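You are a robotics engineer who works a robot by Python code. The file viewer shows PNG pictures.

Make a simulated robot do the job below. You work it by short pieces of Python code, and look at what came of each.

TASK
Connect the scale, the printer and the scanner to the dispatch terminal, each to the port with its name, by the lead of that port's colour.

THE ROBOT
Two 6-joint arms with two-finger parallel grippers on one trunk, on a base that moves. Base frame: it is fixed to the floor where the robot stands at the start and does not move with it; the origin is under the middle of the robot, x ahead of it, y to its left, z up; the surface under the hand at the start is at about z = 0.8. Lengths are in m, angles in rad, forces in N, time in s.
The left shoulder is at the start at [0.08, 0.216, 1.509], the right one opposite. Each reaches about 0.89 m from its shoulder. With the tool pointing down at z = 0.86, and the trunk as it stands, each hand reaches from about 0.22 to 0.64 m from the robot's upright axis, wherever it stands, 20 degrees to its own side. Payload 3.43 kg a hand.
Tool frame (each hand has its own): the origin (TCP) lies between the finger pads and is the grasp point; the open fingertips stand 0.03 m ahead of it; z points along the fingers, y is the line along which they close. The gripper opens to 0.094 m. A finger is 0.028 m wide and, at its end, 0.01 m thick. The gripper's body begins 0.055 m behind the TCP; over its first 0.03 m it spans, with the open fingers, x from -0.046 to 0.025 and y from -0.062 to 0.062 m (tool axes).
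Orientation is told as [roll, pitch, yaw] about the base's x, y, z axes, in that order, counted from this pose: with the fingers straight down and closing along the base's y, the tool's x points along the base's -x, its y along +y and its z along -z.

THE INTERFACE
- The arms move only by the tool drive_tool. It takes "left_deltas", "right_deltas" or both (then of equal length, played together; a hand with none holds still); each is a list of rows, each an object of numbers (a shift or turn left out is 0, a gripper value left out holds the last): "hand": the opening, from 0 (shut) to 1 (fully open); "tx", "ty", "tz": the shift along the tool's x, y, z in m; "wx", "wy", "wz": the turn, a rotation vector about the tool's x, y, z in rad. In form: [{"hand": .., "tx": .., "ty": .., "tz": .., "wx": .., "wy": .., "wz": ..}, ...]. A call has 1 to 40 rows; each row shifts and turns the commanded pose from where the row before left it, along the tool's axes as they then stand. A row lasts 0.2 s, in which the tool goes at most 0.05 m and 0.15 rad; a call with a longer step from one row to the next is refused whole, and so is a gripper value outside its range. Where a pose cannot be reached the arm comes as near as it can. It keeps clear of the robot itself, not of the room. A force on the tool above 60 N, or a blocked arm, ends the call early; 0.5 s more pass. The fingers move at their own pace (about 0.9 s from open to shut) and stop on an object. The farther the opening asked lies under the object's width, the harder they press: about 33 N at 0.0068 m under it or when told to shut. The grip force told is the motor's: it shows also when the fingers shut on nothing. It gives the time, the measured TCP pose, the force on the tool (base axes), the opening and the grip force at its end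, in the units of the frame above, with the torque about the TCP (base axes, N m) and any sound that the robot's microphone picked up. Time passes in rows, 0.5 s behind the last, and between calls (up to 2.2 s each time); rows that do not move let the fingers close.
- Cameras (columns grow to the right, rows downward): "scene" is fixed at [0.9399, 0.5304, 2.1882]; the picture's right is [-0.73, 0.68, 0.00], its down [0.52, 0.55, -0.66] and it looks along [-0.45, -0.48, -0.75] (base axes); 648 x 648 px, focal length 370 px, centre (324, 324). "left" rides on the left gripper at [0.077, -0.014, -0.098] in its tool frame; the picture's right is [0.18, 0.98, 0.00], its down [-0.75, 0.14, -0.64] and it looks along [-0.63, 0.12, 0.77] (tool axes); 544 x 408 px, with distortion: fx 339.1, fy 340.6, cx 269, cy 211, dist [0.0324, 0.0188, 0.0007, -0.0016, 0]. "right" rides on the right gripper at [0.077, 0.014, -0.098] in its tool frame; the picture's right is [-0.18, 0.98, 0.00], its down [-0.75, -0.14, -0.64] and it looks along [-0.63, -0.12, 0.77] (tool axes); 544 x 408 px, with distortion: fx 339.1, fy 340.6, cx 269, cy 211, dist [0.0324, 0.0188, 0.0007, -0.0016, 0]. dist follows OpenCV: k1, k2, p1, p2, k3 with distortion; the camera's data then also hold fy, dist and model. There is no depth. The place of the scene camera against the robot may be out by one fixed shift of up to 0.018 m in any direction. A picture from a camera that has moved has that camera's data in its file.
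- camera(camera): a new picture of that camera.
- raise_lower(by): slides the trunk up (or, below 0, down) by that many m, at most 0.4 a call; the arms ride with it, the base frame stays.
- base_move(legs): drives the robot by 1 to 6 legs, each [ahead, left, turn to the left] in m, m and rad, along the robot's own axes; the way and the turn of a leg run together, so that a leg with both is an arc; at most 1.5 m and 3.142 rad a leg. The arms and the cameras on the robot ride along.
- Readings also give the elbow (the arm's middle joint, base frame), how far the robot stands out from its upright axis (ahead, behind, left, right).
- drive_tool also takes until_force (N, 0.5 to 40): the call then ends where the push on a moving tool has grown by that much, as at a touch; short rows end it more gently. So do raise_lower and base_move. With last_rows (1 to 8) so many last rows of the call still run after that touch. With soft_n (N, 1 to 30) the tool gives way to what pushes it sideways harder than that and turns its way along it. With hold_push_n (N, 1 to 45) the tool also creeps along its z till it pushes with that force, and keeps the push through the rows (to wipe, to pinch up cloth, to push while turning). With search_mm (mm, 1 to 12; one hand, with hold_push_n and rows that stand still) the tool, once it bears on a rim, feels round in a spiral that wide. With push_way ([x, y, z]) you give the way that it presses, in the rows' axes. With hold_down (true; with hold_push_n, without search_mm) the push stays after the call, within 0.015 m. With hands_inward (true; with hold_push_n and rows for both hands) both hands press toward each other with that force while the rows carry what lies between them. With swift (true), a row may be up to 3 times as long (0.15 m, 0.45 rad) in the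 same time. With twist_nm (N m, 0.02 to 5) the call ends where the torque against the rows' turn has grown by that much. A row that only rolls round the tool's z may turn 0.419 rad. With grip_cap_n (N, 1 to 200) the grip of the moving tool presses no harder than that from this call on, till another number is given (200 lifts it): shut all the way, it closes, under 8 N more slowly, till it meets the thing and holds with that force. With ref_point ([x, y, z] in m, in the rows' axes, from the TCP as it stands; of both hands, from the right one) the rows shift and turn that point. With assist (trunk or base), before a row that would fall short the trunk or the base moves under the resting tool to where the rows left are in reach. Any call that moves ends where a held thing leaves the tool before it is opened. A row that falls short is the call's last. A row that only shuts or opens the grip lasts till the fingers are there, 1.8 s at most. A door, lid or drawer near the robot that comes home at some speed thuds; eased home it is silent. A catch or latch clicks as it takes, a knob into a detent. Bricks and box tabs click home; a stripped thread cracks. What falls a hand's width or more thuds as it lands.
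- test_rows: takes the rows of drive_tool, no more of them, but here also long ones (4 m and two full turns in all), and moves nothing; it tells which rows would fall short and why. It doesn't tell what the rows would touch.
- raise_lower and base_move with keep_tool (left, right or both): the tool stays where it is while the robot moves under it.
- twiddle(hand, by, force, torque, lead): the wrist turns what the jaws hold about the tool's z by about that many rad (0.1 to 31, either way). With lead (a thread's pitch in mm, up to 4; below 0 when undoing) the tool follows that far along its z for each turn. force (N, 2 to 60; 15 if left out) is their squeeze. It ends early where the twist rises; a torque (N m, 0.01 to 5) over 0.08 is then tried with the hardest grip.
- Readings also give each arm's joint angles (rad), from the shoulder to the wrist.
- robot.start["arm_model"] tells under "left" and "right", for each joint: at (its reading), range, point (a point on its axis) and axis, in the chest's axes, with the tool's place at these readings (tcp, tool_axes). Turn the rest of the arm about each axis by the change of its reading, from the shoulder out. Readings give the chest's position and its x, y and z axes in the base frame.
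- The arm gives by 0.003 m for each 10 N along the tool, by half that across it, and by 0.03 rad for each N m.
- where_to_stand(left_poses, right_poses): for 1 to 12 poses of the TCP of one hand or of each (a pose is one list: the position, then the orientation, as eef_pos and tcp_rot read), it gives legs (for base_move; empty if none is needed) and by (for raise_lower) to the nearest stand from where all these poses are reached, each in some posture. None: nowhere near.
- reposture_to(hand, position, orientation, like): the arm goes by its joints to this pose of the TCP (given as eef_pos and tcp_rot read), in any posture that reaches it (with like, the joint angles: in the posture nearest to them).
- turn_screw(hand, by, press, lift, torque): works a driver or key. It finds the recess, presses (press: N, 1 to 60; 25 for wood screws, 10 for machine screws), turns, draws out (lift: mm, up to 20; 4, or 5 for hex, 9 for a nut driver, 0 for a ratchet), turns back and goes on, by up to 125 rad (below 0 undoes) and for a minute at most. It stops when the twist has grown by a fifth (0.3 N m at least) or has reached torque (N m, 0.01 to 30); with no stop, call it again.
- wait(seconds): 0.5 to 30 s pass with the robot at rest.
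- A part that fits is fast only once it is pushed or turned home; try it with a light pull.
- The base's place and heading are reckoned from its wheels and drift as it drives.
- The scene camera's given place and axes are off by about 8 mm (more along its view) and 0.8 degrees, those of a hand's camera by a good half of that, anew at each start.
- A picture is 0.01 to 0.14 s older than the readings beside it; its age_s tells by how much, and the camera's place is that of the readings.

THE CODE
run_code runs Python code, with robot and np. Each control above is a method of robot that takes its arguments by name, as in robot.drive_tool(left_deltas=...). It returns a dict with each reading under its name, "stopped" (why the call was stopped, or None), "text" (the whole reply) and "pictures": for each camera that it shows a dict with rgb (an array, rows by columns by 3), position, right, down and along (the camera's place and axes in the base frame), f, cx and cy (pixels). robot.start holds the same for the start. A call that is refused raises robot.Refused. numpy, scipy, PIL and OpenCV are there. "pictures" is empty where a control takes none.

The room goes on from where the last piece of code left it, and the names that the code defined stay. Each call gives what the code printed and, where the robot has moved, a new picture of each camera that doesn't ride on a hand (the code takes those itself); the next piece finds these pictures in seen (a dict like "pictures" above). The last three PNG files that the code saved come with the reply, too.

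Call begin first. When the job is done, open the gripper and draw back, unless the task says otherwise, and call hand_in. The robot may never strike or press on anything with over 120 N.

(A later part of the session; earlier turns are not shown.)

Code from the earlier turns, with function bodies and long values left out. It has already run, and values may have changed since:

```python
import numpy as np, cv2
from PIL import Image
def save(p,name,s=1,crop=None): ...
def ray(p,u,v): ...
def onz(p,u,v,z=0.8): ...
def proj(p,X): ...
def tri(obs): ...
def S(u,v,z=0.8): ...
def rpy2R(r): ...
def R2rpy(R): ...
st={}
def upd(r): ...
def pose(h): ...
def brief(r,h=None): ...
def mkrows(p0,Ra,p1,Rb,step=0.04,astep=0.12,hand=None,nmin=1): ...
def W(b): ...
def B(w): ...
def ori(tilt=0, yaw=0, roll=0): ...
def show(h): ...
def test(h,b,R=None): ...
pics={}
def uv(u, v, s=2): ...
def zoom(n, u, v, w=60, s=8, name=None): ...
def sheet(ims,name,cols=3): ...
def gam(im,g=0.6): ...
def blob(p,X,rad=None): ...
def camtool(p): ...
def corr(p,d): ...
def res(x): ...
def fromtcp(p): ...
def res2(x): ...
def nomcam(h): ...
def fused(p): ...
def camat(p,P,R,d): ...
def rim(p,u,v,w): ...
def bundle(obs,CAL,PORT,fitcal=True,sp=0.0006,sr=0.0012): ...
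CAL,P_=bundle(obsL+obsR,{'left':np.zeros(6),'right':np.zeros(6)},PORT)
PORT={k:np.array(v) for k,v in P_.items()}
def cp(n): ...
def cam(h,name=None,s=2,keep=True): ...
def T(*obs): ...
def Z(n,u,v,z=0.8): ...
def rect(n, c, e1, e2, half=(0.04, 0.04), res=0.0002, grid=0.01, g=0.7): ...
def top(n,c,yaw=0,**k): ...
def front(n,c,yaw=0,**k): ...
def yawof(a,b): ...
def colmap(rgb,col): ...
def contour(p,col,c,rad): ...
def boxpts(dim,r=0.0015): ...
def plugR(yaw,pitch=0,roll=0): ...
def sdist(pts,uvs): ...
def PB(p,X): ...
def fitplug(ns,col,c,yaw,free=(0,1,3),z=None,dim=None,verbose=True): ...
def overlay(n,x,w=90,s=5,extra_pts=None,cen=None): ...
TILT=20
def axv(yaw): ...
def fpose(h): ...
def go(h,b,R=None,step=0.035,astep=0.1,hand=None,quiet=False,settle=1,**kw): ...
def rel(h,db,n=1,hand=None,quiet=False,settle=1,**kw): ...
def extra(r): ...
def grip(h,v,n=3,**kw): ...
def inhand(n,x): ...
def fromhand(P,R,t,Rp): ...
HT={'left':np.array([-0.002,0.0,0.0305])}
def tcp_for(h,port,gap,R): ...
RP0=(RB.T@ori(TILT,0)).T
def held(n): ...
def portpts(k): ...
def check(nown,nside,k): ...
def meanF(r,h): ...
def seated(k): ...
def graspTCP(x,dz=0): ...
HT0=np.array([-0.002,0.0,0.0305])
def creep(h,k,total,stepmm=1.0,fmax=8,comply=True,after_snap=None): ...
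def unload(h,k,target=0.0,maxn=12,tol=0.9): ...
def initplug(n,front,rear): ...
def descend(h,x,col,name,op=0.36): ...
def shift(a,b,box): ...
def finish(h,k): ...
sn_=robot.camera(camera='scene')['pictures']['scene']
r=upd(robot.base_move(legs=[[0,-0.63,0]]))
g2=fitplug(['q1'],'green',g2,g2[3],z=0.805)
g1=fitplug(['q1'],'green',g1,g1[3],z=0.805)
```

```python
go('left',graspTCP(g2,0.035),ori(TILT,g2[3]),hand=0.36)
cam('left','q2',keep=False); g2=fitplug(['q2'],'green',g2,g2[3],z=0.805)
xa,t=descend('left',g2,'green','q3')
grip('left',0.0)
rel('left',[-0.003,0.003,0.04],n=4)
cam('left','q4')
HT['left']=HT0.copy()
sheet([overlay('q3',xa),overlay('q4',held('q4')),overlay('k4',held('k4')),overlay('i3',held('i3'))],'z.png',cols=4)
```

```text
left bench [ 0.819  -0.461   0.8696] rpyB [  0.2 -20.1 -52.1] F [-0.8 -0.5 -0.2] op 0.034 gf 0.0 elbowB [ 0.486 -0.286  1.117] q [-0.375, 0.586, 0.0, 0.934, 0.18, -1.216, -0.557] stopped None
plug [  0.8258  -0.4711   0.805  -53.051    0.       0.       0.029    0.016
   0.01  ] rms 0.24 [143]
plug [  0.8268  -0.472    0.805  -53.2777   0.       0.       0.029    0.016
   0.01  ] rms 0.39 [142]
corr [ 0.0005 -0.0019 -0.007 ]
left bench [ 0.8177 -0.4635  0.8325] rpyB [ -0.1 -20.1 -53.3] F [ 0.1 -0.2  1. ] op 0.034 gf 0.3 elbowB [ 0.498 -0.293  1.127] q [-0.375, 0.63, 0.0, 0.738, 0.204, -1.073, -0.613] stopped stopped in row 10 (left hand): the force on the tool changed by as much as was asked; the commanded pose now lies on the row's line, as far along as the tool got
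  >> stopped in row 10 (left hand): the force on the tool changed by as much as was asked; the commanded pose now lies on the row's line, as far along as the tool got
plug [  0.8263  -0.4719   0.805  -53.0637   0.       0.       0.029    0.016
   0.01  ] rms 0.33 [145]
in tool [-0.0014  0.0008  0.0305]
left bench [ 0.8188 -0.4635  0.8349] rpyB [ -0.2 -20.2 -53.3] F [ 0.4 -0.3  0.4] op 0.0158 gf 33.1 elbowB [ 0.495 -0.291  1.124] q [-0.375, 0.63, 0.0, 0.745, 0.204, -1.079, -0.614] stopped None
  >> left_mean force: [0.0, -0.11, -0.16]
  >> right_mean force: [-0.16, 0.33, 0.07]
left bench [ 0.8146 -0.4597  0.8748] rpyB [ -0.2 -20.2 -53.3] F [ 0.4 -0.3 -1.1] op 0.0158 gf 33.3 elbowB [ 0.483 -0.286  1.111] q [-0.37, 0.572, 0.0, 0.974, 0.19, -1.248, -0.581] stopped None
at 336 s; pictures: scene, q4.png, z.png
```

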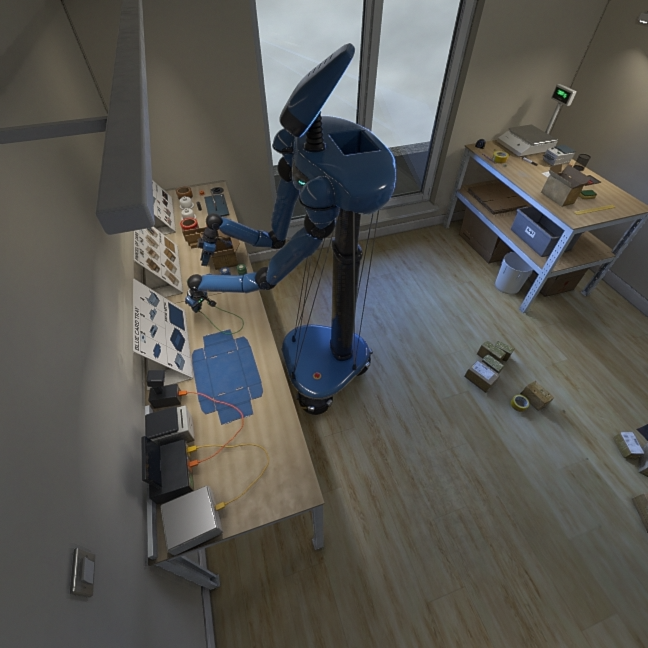

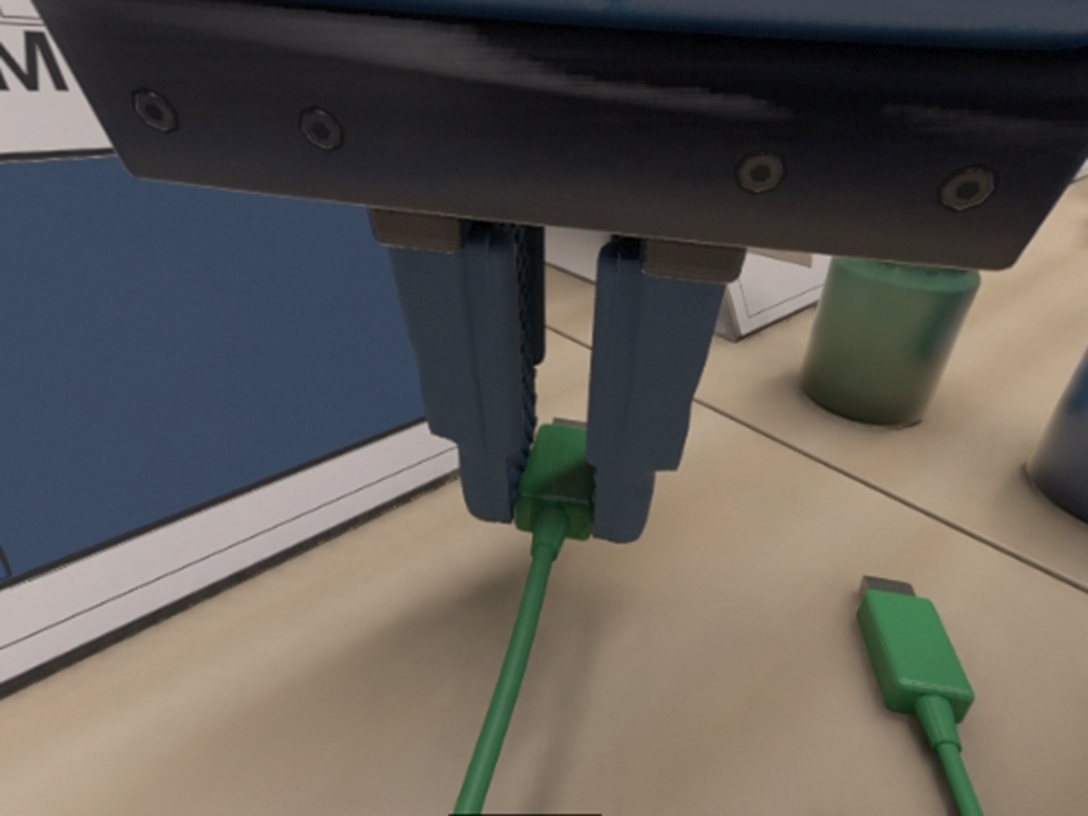

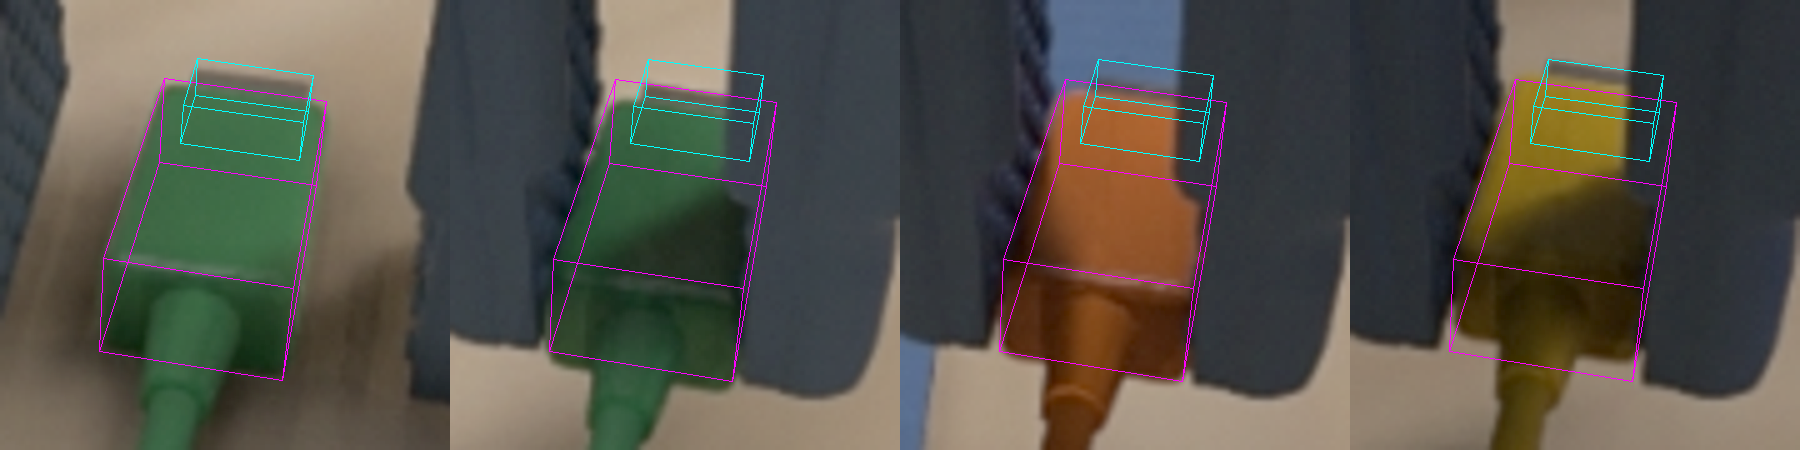

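```python
HT['left']=HT0+RP0@np.array([-0.0012,0,-0.0008])
go('left',[0.815,-0.30,0.90],ori(TILT,-15),step=0.012,astep=0.06)
b,R=graspTCP(g1,0.07),ori(TILT,g1[3])
t=test('right',b,R); print(t)
if 'every' in t: go('right',b,R,hand=0.36)
cam('right','r1')
sn_=robot.camera(camera='scene')['pictures']['scene']; save(sn_,'sc.png',4,(150,240,320,410))
```

```text
left bench [ 0.8145 -0.3001  0.9   ] rpyB [  0.1 -19.7 -14.8] F [-0.9  0.5  0.1] op 0.0158 gf 33.1 elbowB [ 0.435 -0.23   1.073] q [-0.159, 0.372, 0.0, 1.379, 0.028, -1.41, -0.086] stopped None
every row is in reach
right bench [ 0.7459 -0.5175  0.9025] rpyB [  0.1 -20.5 -53.3] F [-0.1  0.3  0.9] op 0.0338 gf 0.1 elbowB [ 0.405 -0.576  1.065] q [-0.384, 0.328, 0.0, 1.45, -0.344, -1.674, 1.246] stopped None
at 342 s; pictures: scene, r1.png, sc.png
```

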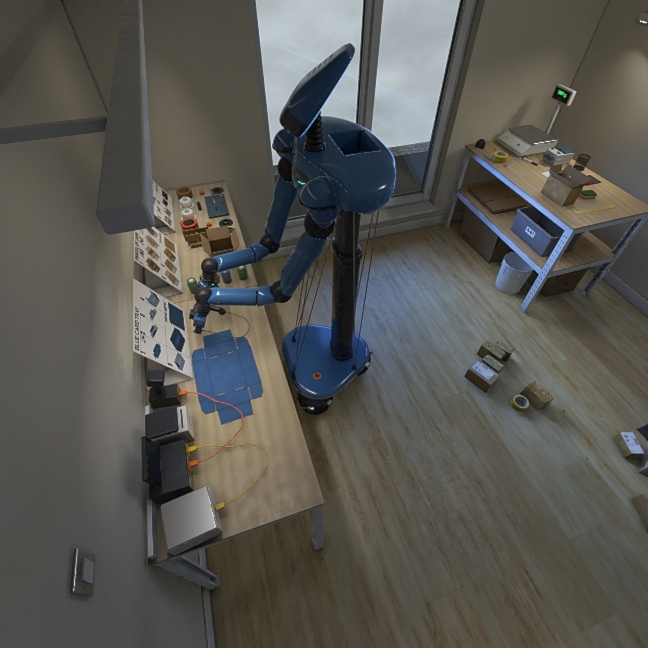

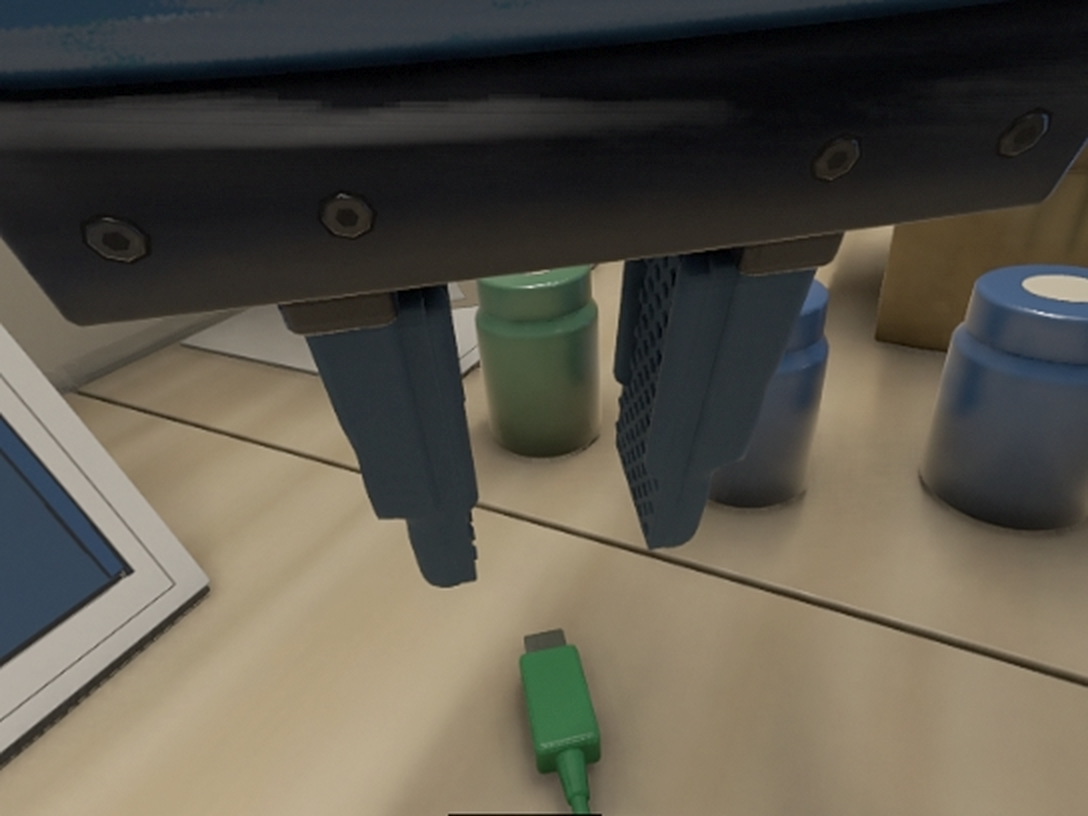

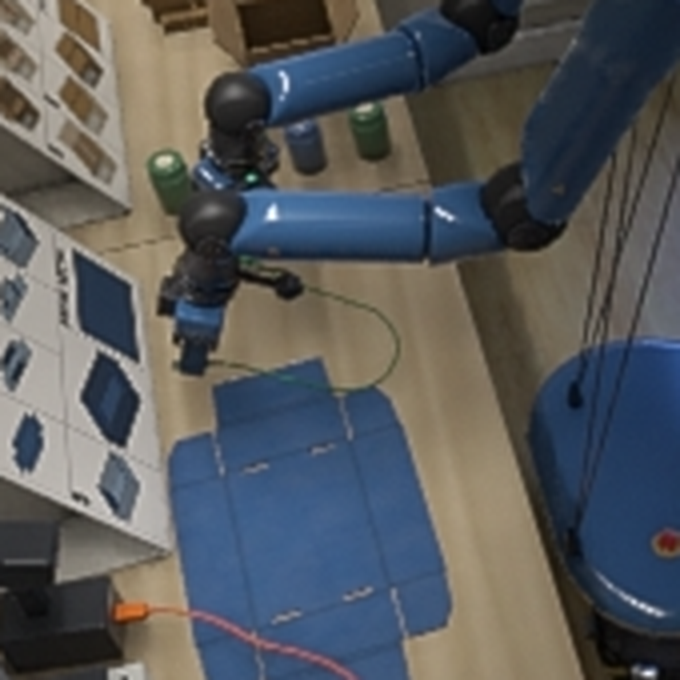

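```python
g1=fitplug(['r1'],'green',g1,g1[3],z=0.805)
xa,t=descend('right',g1,'green','r2')
grip('right',0.0)
rel('right',[0,0.0,0.05],n=5)
cam('right','r3')
sheet([overlay('r2',xa),overlay('r3',held('r3')),overlay('n3',held('n3'))],'z.png',cols=4)
```

```text
plug [  0.7548  -0.5262   0.805  -52.2577   0.       0.       0.029    0.016
   0.01  ] rms 0.37 [151]
plug [  0.7553  -0.5269   0.805  -51.9148   0.       0.       0.029    0.016
   0.01  ] rms 0.62 [144]
corr [ 0.0003 -0.0012 -0.0074]
right bench [ 0.7482 -0.5165  0.8339] rpyB [ -0.2 -19.7 -52. ] F [-0.2 -0.9  0.2] op 0.0338 gf 0.1 elbowB [ 0.41  -0.575  1.066] q [-0.379, 0.34, 0.0, 1.216, -0.332, -1.461, 1.292] stopped stopped in row 10 (right hand): the force on the tool changed by as much as was asked; the commanded pose now lies on the row's line, as far along as the tool got
  >> stopped in row 10 (right hand): the force on the tool changed by as much as was asked; the commanded pose now lies on the row's line, as far along as the tool got
plug [  0.7536  -0.5251   0.805  -52.5374   0.       0.       0.029    0.016
   0.01  ] rms 0.56 [159]
in tool [-0.0007 -0.0007  0.0299]
right bench [ 0.7482 -0.5166  0.8344] rpyB [ -0.2 -19.7 -52. ] F [ 0.4 -0.8  0.1] op 0.0157 gf 32.9 elbowB [ 0.408 -0.574  1.066] q [-0.377, 0.339, 0.0, 1.223, -0.33, -1.464, 1.29] stopped None
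  >> left_mean force: [-0.09, -0.06, -0.02]
  >> right_mean force: [-0.02, 0.09, -0.01]
right bench [ 0.7485 -0.5161  0.8836] rpyB [ -0.2 -19.7 -52. ] F [ 0.3 -0.2  0.3] op 0.0157 gf 33.3 elbowB [ 0.411 -0.575  1.062] q [-0.379, 0.335, 0.0, 1.382, -0.33, -1.614, 1.239] stopped None
at 350 s; pictures: scene, r3.png, z.png
```

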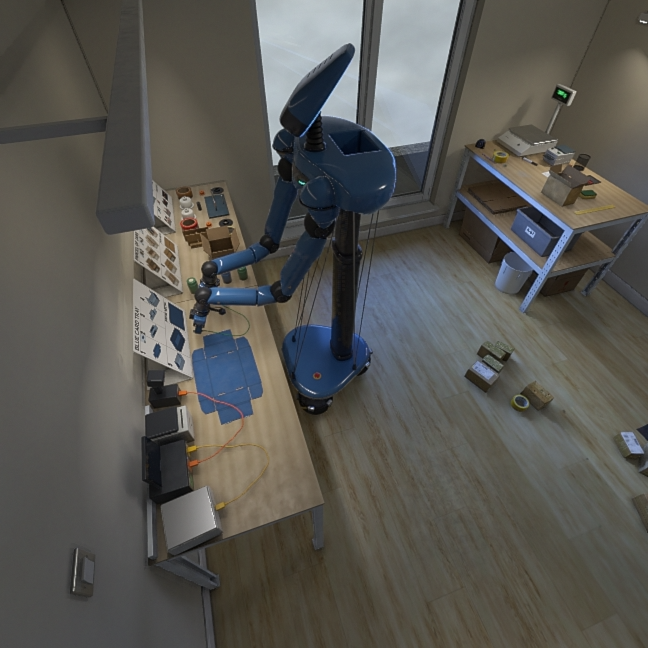

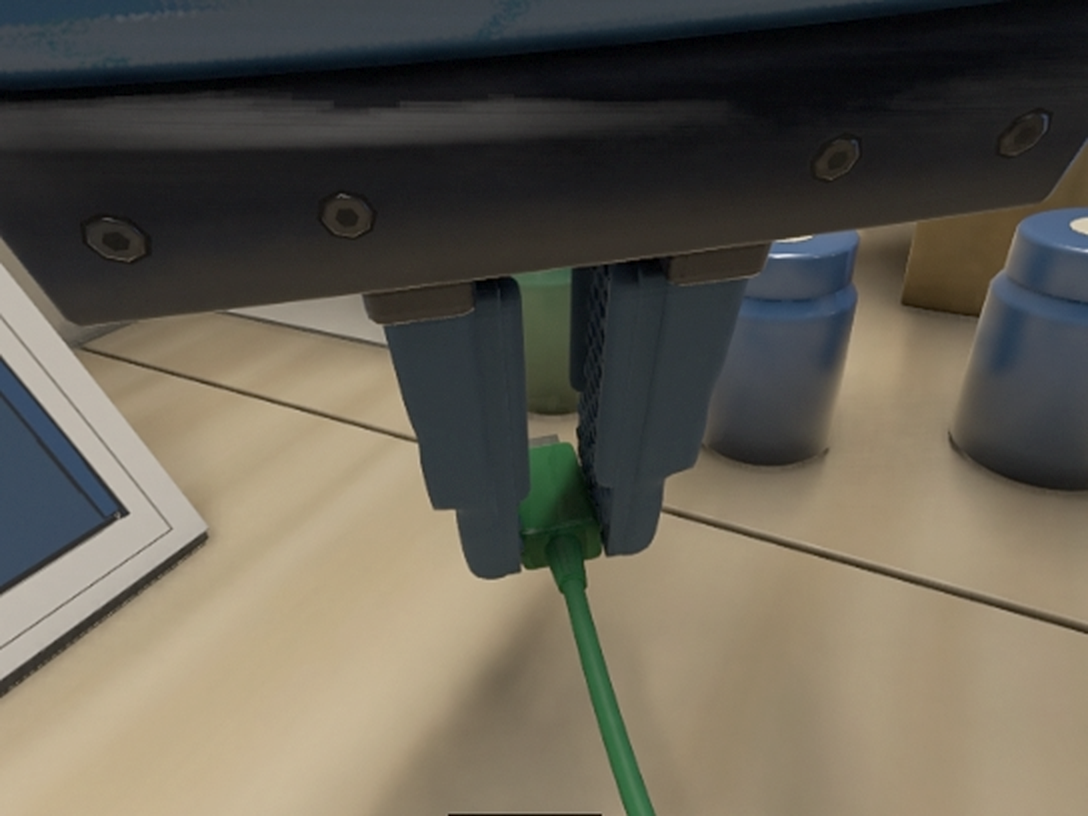

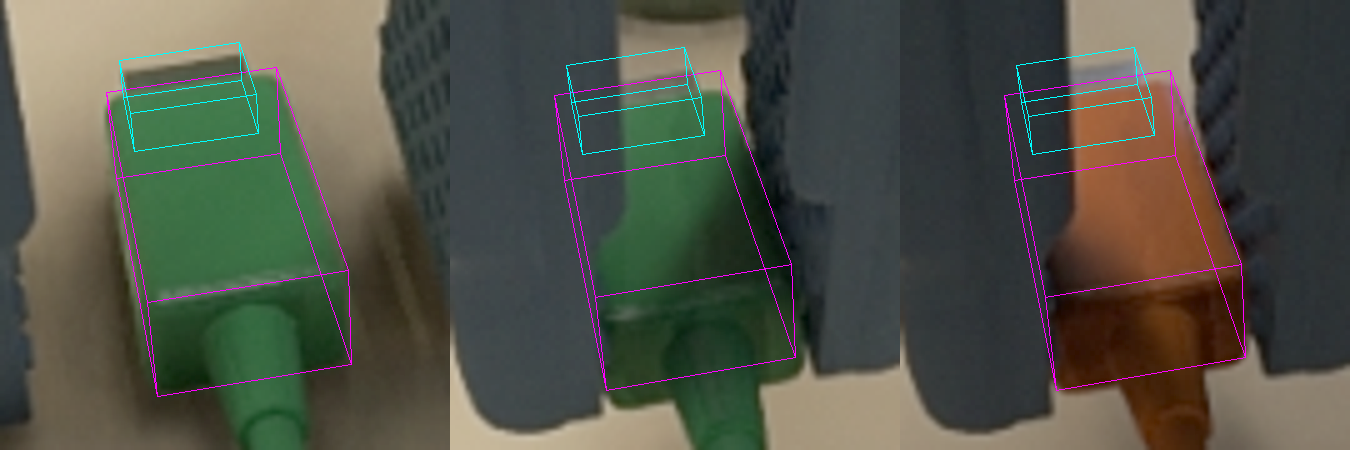

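```python
HT['right']=np.array([-0.0035,0,0.0316])+RP0@np.array([-0.0013,0,-0.0008])
def go2(bl,Rl,br,Rr,step=0.015,astep=0.07,**kw):
    pl,Al=fpose('left');pr,Ar=fpose('right')
    n=max(len(mkrows(pl,Al,W(bl),Rl,step,astep)),len(mkrows(pr,Ar,W(br),Rr,step,astep)))
    L=mkrows(pl,Al,W(bl),Rl,step,astep,nmin=n)+[{'tx':0.0}];Rw=mkrows(pr,Ar,W(br),Rr,step,astep,nmin=n)+[{'tx':0.0}]
    t=robot.test_rows(left_deltas=L,right_deltas=Rw)['text']
    if 'every' not in t: print(t); return None
    r=upd(robot.drive_tool(left_deltas=L,right_deltas=Rw,**kw)); show('left');show('right');extra(r); return r
go2([0.78,-0.29,0.96],ori(TILT,0),[0.78,-0.54,0.96],ori(TILT,0))
r=upd(robot.raise_lower(by=0.105)); extra(r)
show('left');show('right')
sn_=robot.camera(camera='scene')['pictures']['scene']; save(sn_,'sc.png',4,(150,200,350,420))
cam('left','s1');
```

```text
left bench [ 0.7798 -0.2909  0.9607] rpyB [ -0.1 -19.8  -0. ] F [-0.8 -0.8 -0.3] op 0.0158 gf 32.5 elbowB [ 0.409 -0.231  1.064] q [-0.19, 0.302, 0.0, 1.676, -0.068, -1.637, 0.188] stopped None
right bench [ 0.7789 -0.5406  0.9594] rpyB [  0.  -20.   -0.1] F [-0.8  0.7 -0.3] op 0.0157 gf 32.8 elbowB [ 0.406 -0.601  1.066] q [-0.213, 0.314, 0.0, 1.656, -0.072, -1.628, 0.185] stopped None
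left bench [ 0.7797 -0.2906  1.0642] rpyB [ -0.1 -19.8  -0. ] F [-0.1  0.2  0.1] op 0.0158 gf 32.8 elbowB [ 0.411 -0.226  1.165] q [-0.188, 0.302, 0.0, 1.674, -0.066, -1.635, 0.187] stopped None
right bench [ 0.7788 -0.5402  1.0638] rpyB [ -0.1 -20.   -0.3] F [-0.5 -0.7 -0.4] op 0.0157 gf 32.6 elbowB [ 0.41  -0.598  1.167] q [-0.215, 0.312, 0.0, 1.655, -0.072, -1.627, 0.188] stopped None
at 355 s; pictures: scene, sc.png, s1.png
```

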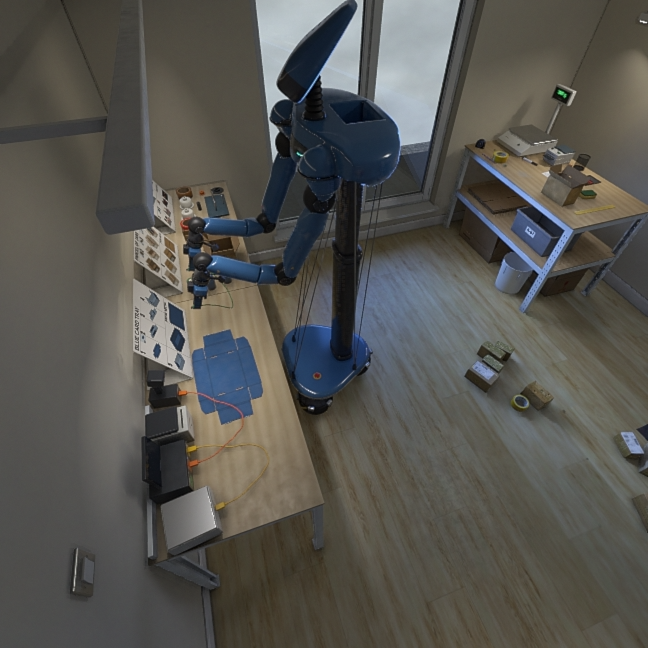

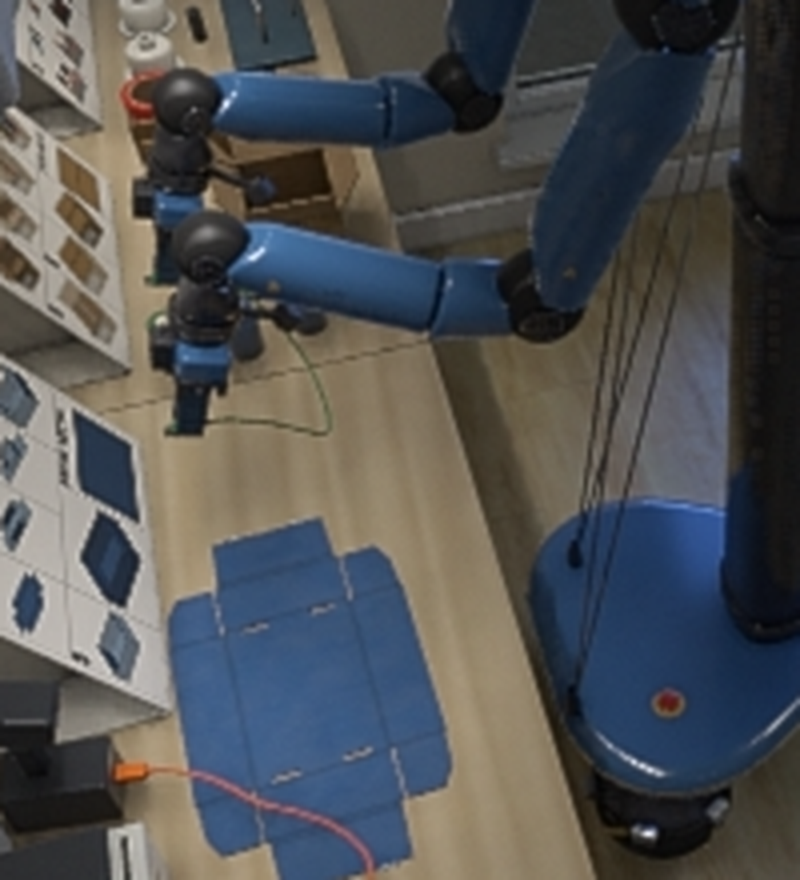

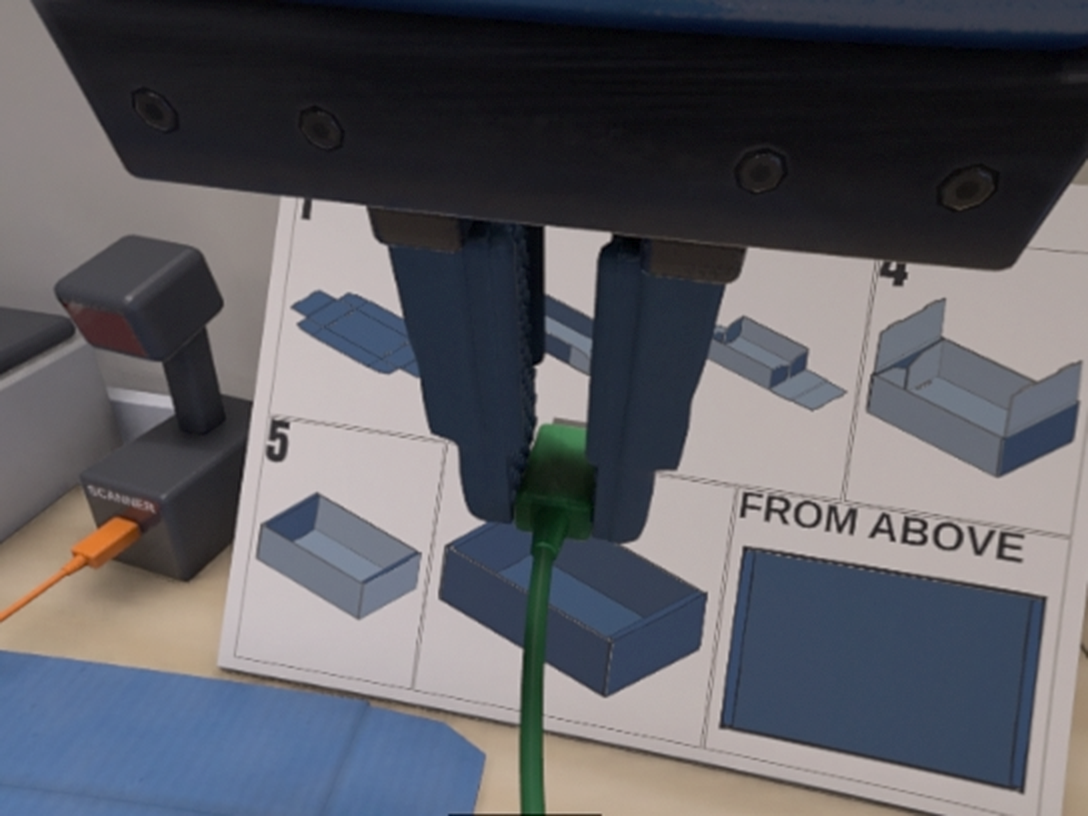

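```python
r=upd(robot.base_move(legs=[[0,0.63,0]])); print(r['stopped'],r['robot x, y, heading'],B(st['chest position'])); extra(r)
upd(robot.wait(seconds=1.0)); show('left');show('right')
cam('left','t1');cam('right','t2');
```

```text
None [0.2622, 0.1002, -0.442] [0.1953 0.2002 1.5019]
left bench [0.7865 0.3326 1.0652] rpyB [ -0.2 -19.9   0.6] F [ 0.1 -0.3  0.3] op 0.0158 gf 33.2 elbowB [0.417 0.392 1.165] q [-0.188, 0.302, 0.0, 1.676, -0.066, -1.637, 0.187] stopped None
right bench [0.7874 0.0798 1.0644] rpyB [  0.2 -20.1   0.8] F [ 0.8  0.6 -1.1] op 0.0157 gf 33.0 elbowB [0.416 0.019 1.168] q [-0.209, 0.309, 0.0, 1.662, -0.063, -1.625, 0.178] stopped None
at 360 s; pictures: scene, t1.png, t2.png
```

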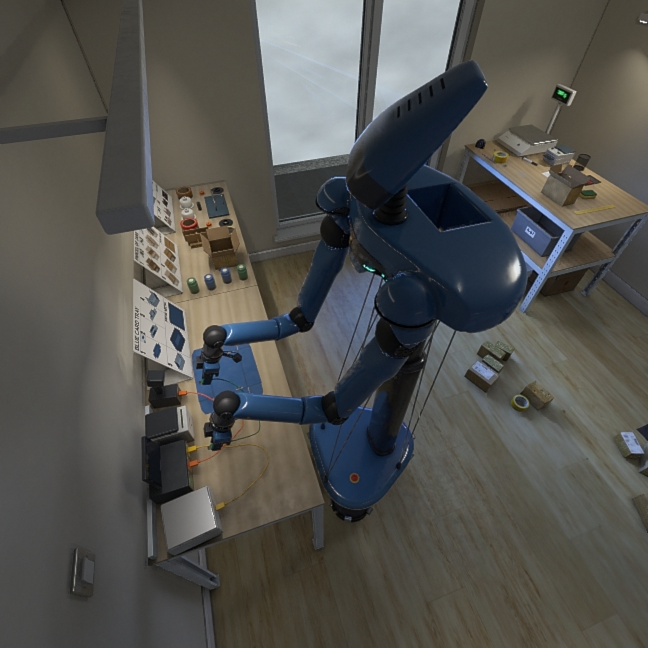

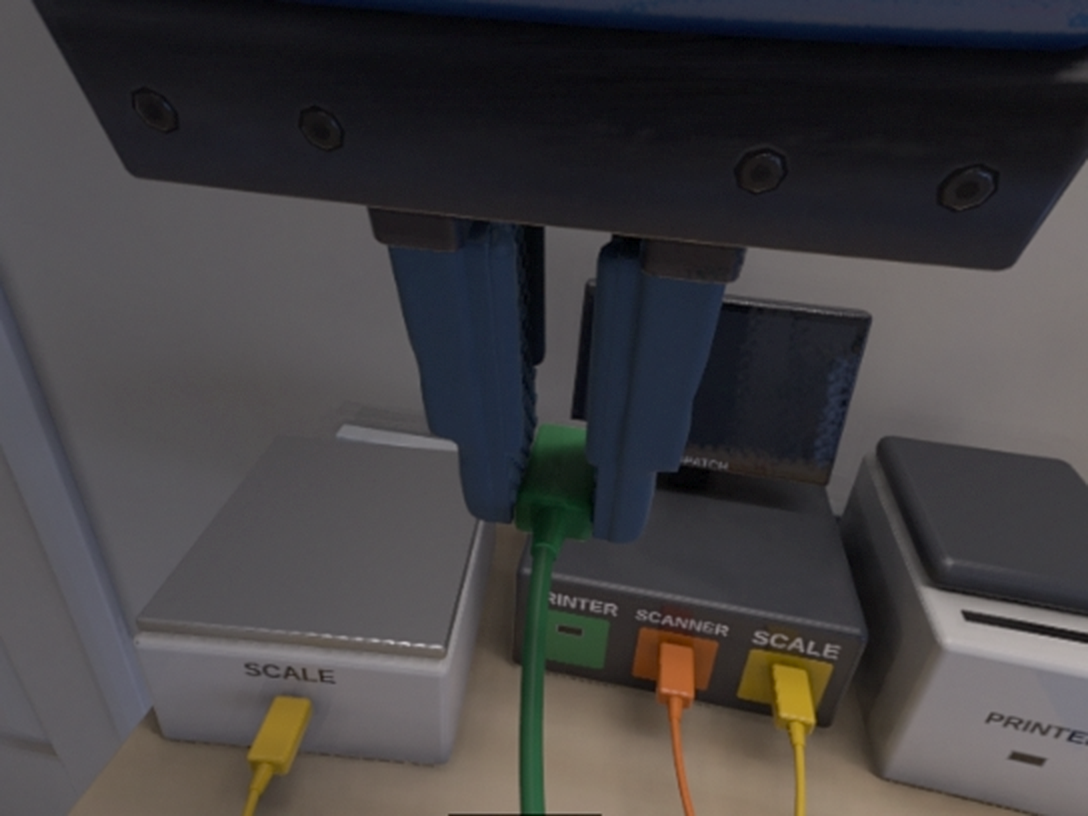

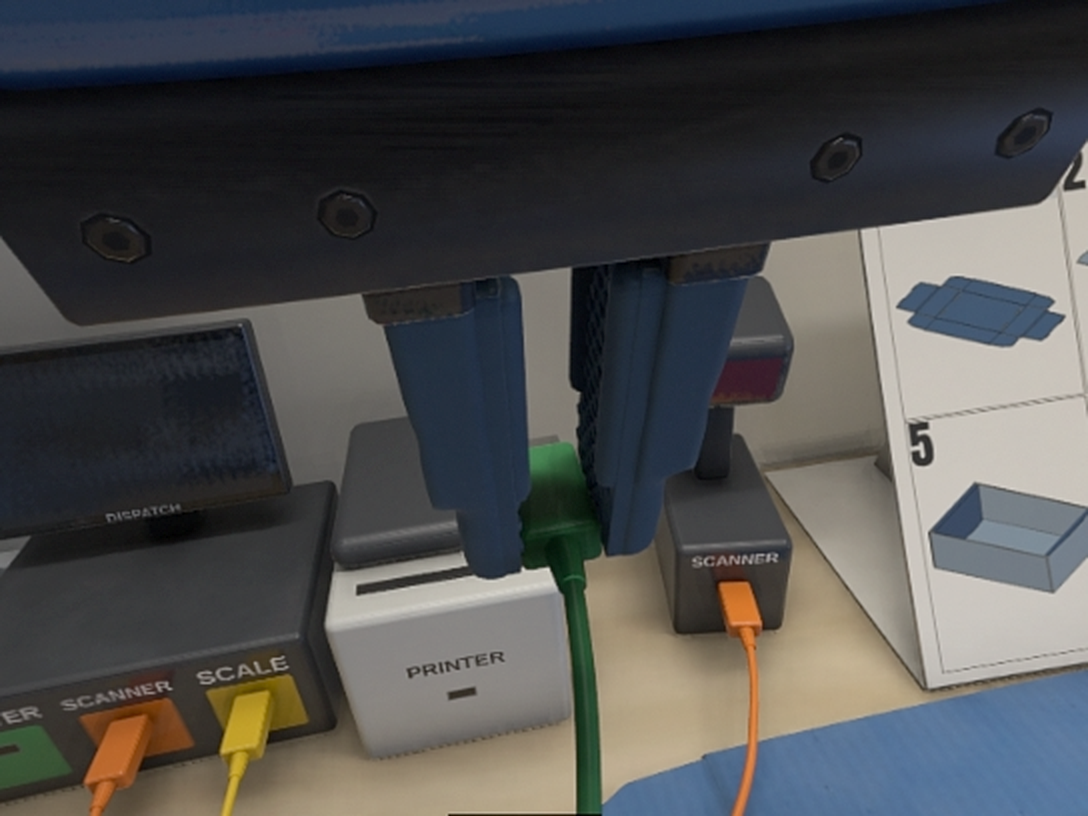

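```python
print(Z('t1',570,630,0.8394),Z('t1',1027,759,0.8394),Z('t2',462,693,0.8394))
r=upd(robot.raise_lower(by=-0.11)); extra(r)
r=upd(robot.raise_lower(by=-0.092,keep_tool='both')); extra(r); print(B(st['chest position']))
R=ori(TILT,0)
seq=[([0.80,0.315,0.955],[0.80,0.08,0.955]),([0.81,0.275,0.91],[0.81,0.06,0.91]),([0.835,0.275,0.89],[0.83,0.05,0.885])]
for i,(a,b) in enumerate(seq):
    go2(a,R,b,R); upd(robot.wait(seconds=0.5)); cam('left','ul%d'%i,keep=False); cam('right','ur%d'%i,keep=False)
sheet([gam(Image.fromarray(pics[n]['rgb']).rotate(180),0.8) for n in ['ul0','ul1','ul2','ur0','ur1','ur2']],'z.png')
```

```text
[0.9248 0.3352 0.8394] [0.9052 0.1217 0.8394] [0.906  0.1212 0.8394]
[0.1951 0.2013 1.3026]
left bench [0.8006 0.314  0.9542] rpyB [ -0.1 -19.9   0.3] F [-0.3  0.8  0. ] op 0.0158 gf 33.1 elbowB [0.463 0.375 0.989] q [-0.22, 0.442, 0.0, 1.761, -0.077, -1.862, 0.19] stopped None
right bench [0.799  0.0787 0.9551] rpyB [  0.1 -20.1  -0.1] F [-0.8 -0.4 -0.7] op 0.0157 gf 32.8 elbowB [0.456 0.024 0.988] q [-0.202, 0.433, 0.0, 1.775, -0.068, -1.862, 0.169] stopped None
left bench [0.8106 0.2772 0.9125] rpyB [  0.5 -20.1  -0.5] F [-0.3  0.2  0.1] op 0.0158 gf 33.2 elbowB [0.455 0.363 0.991] q [-0.295, 0.44, 0.0, 1.618, -0.106, -1.723, 0.257] stopped None
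right bench [0.8102 0.0593 0.91  ] rpyB [ -0.3 -19.8   0.1] F [0.1 0.6 0. ] op 0.0157 gf 32.9 elbowB [0.446 0.013 0.982] q [-0.159, 0.4, 0.0, 1.674, -0.058, -1.731, 0.136] stopped None
left bench [0.8333 0.2753 0.8899] rpyB [ -0.2 -20.3   0.2] F [ 0.9  0.1 -0.5] op 0.0158 gf 32.9 elbowB [0.466 0.363 0.997] q [-0.281, 0.475, 0.0, 1.485, -0.096, -1.616, 0.265] stopped None
right bench [0.8303 0.0485 0.8853] rpyB [  0.3 -19.9  -0.5] F [0.9 0.1 0. ] op 0.0157 gf 32.6 elbowB [0.457 0.007 0.986] q [-0.129, 0.426, 0.0, 1.55, -0.042, -1.632, 0.126] stopped None
at 369 s; pictures: scene, z.png
```

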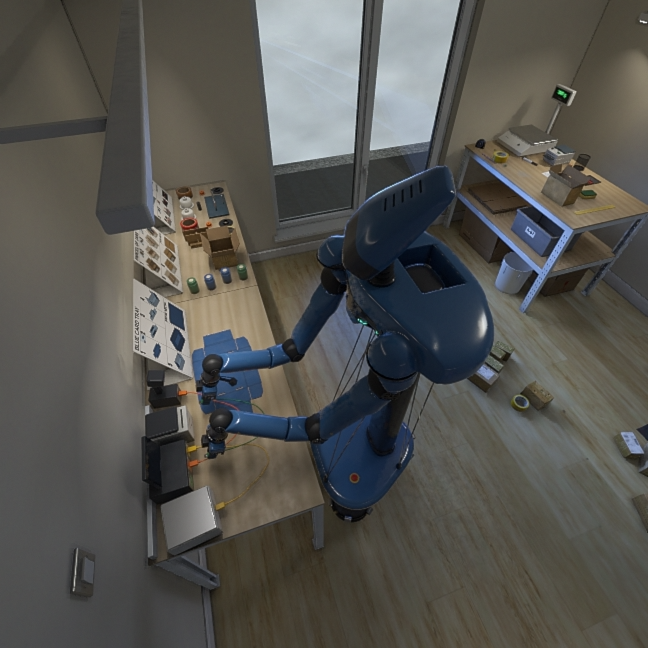

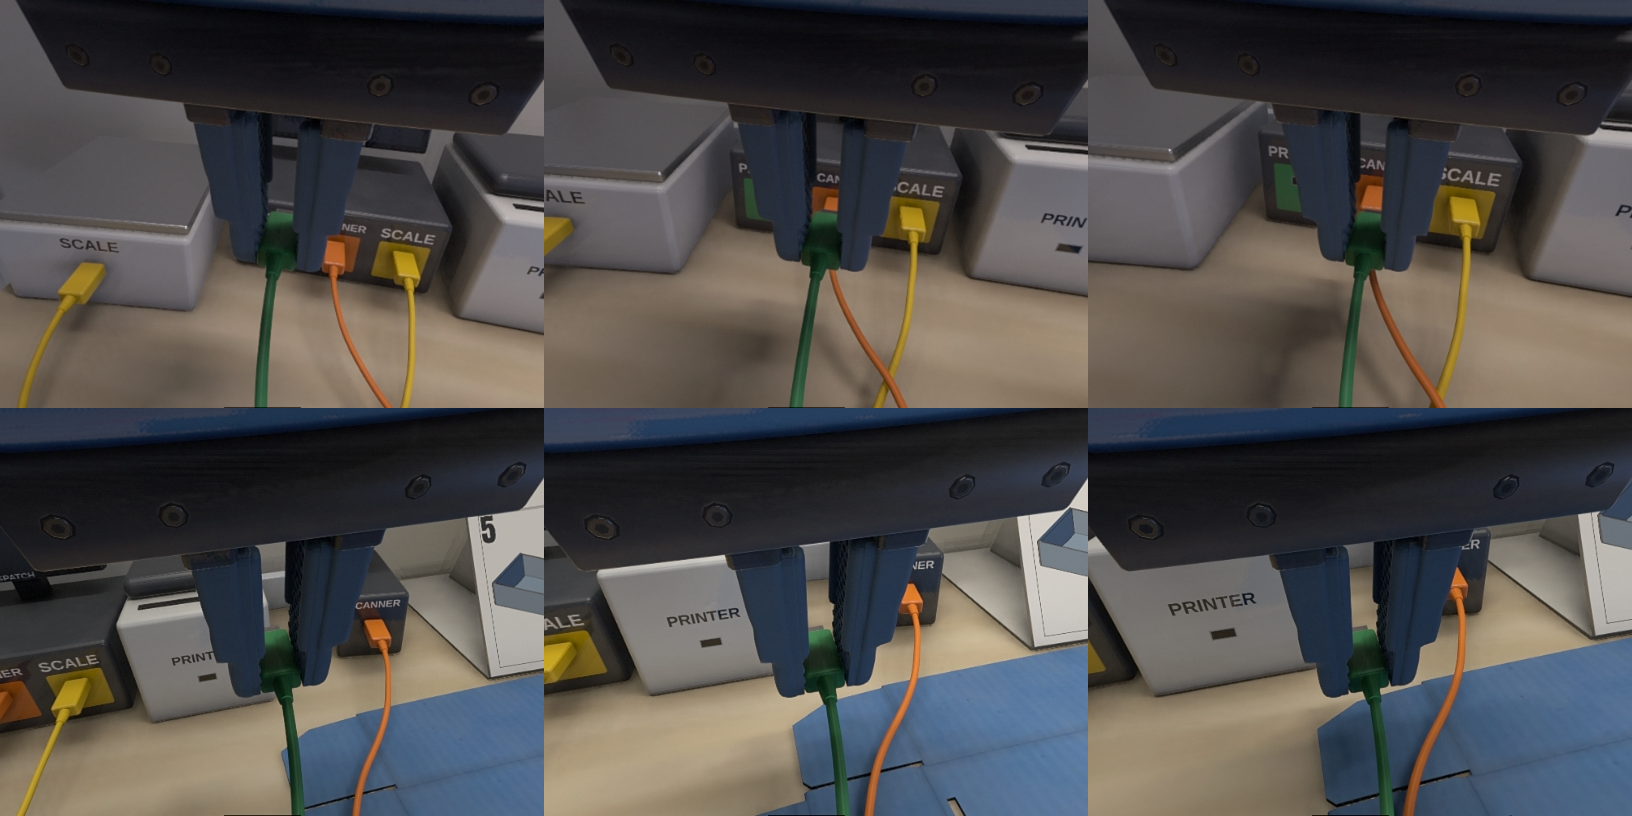

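```python
R=ori(TILT,0)
go2([0.80,0.385,0.90],R,[0.82,0.10,0.90],R); upd(robot.wait(seconds=0.5)); cam('left','ul3',keep=False)
go2([0.815,0.375,0.895],ori(TILT,8),[0.80,0.165,0.90],ori(TILT,8)); upd(robot.wait(seconds=0.5)); cam('left','ul4',keep=False); cam('right','ur4',keep=False)
PORT_old={k:v.copy() for k,v in PORT.items()}
P0={'green':PORT['green']+[0,0.005,0],'printer':PORT['printer']+[0,0.005,0]}
ob=[]
for n in ['t1','t2','ul1','ul3','ul4','ur0','ur1','ur2','ur4']:
    for k in P0:
        b=blob(cp(n),P0[k])
        if b is not None:
            q=onz(cp(n),*b,0.8394); print(n,k,B(q),np.round(np.array(b)-PB(cp(n),P0[k])[0],1))
            if np.linalg.norm(B(q)-P0[k])<0.005: ob.append((n,k,np.array(b)))
_,Pn=bundle(ob,CAL,P0,fitcal=False)
sheet([gam(Image.fromarray(pics[n]['rgb']).rotate(180),0.8) for n in ['ul3','ul4','ur4']],'z.png')
```

```text
left bench [0.8001 0.3844 0.9016] rpyB [ -0.2 -19.8   0.2] F [ 0.3  0.1 -0.7] op 0.0158 gf 32.9 elbowB [0.436 0.405 0.972] q [-0.07, 0.353, 0.0, 1.723, -0.023, -1.73, 0.068] stopped None
right bench [0.816  0.101  0.9015] rpyB [  0.1 -20.3   0.1] F [-0.5 -0.6  0.6] op 0.0157 gf 33.2 elbowB [0.453 0.031 0.986] q [-0.243, 0.426, 0.0, 1.597, -0.082, -1.679, 0.215] stopped None
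left bench [0.8135 0.375  0.8961] rpyB [  0.2 -20.    8. ] F [-0.1 -0.2  0.1] op 0.0158 gf 33.1 elbowB [0.445 0.398 0.982] q [-0.108, 0.387, 0.0, 1.644, -0.089, -1.691, 0.225] stopped None
right bench [0.8019 0.1645 0.8982] rpyB [ -0.3 -19.8   8. ] F [-0.4  0.8 -0.7] op 0.0157 gf 33.5 elbowB [0.449 0.052 0.988] q [-0.36, 0.433, 0.0, 1.583, -0.077, -1.677, 0.195] stopped None
t1 green [0.9249 0.3353 0.8394] [ 0.2 -0.4]
t1 printer [0.9055 0.1217 0.8394] [0.8 0.2]
t2 printer [0.9061 0.1214 0.8394] [0.3 0.6]
ul1 printer [0.9079 0.1217 0.8394] [2.8 2.4]
ul3 green [0.9254 0.3365 0.8394] [1.7 0.2]
ul4 green [0.9258 0.3361 0.8394] [1.3 0.5]
ur0 printer [0.9068 0.123  0.8394] [2.3 0.8]
ur1 printer [0.9065 0.1226 0.8394] [1.9 0.6]
ur2 printer [0.9084 0.1225 0.8394] [1.4 2.4]
ur4 green [0.9262 0.3355 0.8394] [-0.   0.5]
rms px 0.05434693495514851 big []
pose corr sd [0.0003 0.0003 0.0002 0.0001 0.0003 0.0002]
cal sd [0. 0. 0. 0. 0. 0. 0. 0. 0. 0. 0. 0.]
green [0.9266 0.336  0.8388] [0.0009 0.0004 0.0007]
printer [0.9062 0.1223 0.84  ] [0.0007 0.0003 0.0006]
at 374 s; pictures: scene, z.png
```

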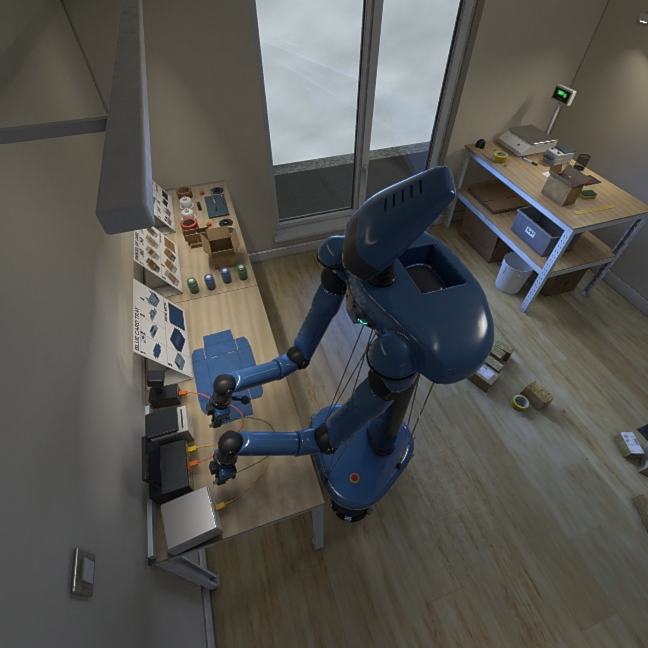

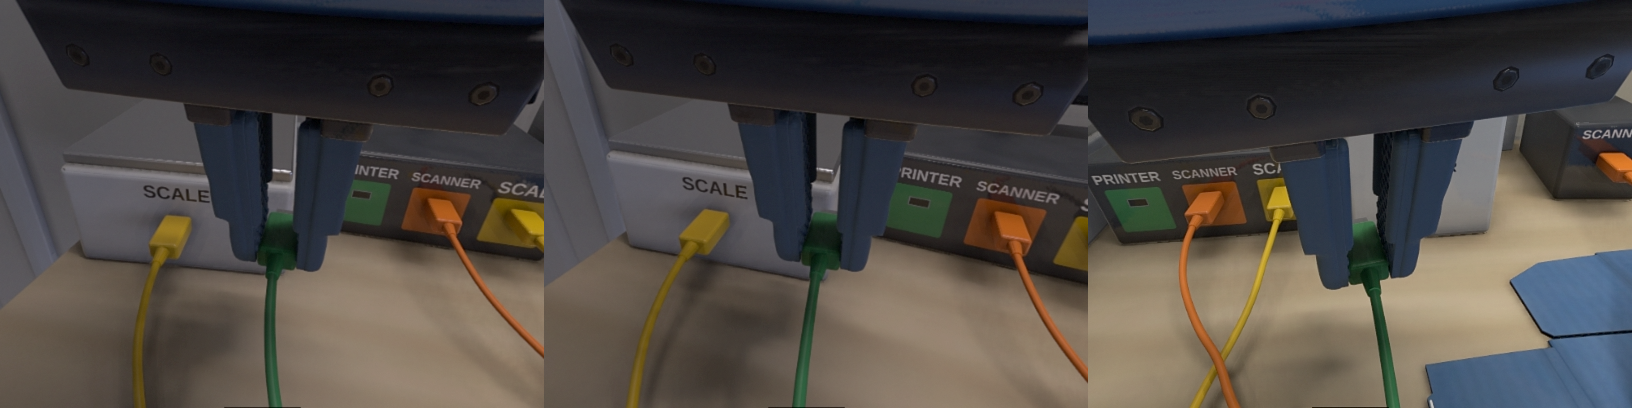

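```python
for k in PORT: PORT[k]=PORT_old[k]+np.array([0.0008,0.006,0])
R=ori(TILT,0)
go2(tcp_for('left','green',0.055,R)+[0,0,0.008],R,tcp_for('right','printer',0.035,R),R,step=0.012)
go('left',tcp_for('left','green',0.028,R),R,step=0.01)
go('left',tcp_for('left','green',0.010,R),R,step=0.008)
cam('left','v1'); cam('right','v2',keep=False); check('v1','v2','green')
```

```text
left bench [0.8333 0.3346 0.8777] rpyB [ -0.2 -20.   -0.1] F [-0.4  1.1 -0.7] op 0.0158 gf 32.8 elbowB [0.457 0.386 0.99 ] q [-0.164, 0.435, 0.0, 1.51, -0.054, -1.599, 0.154] stopped None
right bench [0.8339 0.122  0.8706] rpyB [ -0.  -20.    0.2] F [-0.8 -0.5 -0.4] op 0.0157 gf 33.0 elbowB [0.462 0.034 0.99 ] q [-0.272, 0.463, 0.0, 1.44, -0.089, -1.564, 0.251] stopped None
left bench [0.8666 0.3372 0.8673] rpyB [ -0.1 -19.9   0.1] F [-0.1  0.2 -0.3] op 0.0158 gf 33.2 elbowB [0.484 0.387 1.002] q [-0.148, 0.518, 0.0, 1.347, -0.049, -1.52, 0.145] stopped None
left bench [0.8824 0.336  0.8701] rpyB [  0.4 -20.1  -0.2] F [ 0.9 -0.7  0.3] op 0.0158 gf 33.2 elbowB [0.496 0.383 1.016] q [-0.15, 0.564, 0.0, 1.269, -0.058, -1.485, 0.145] stopped None
tip-port (along,left,up) mm [-9.9  0.1  1. ] ypr [-0.1  0.2  0.4]
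at 378 s; pictures: scene, v1.png, z.png
```

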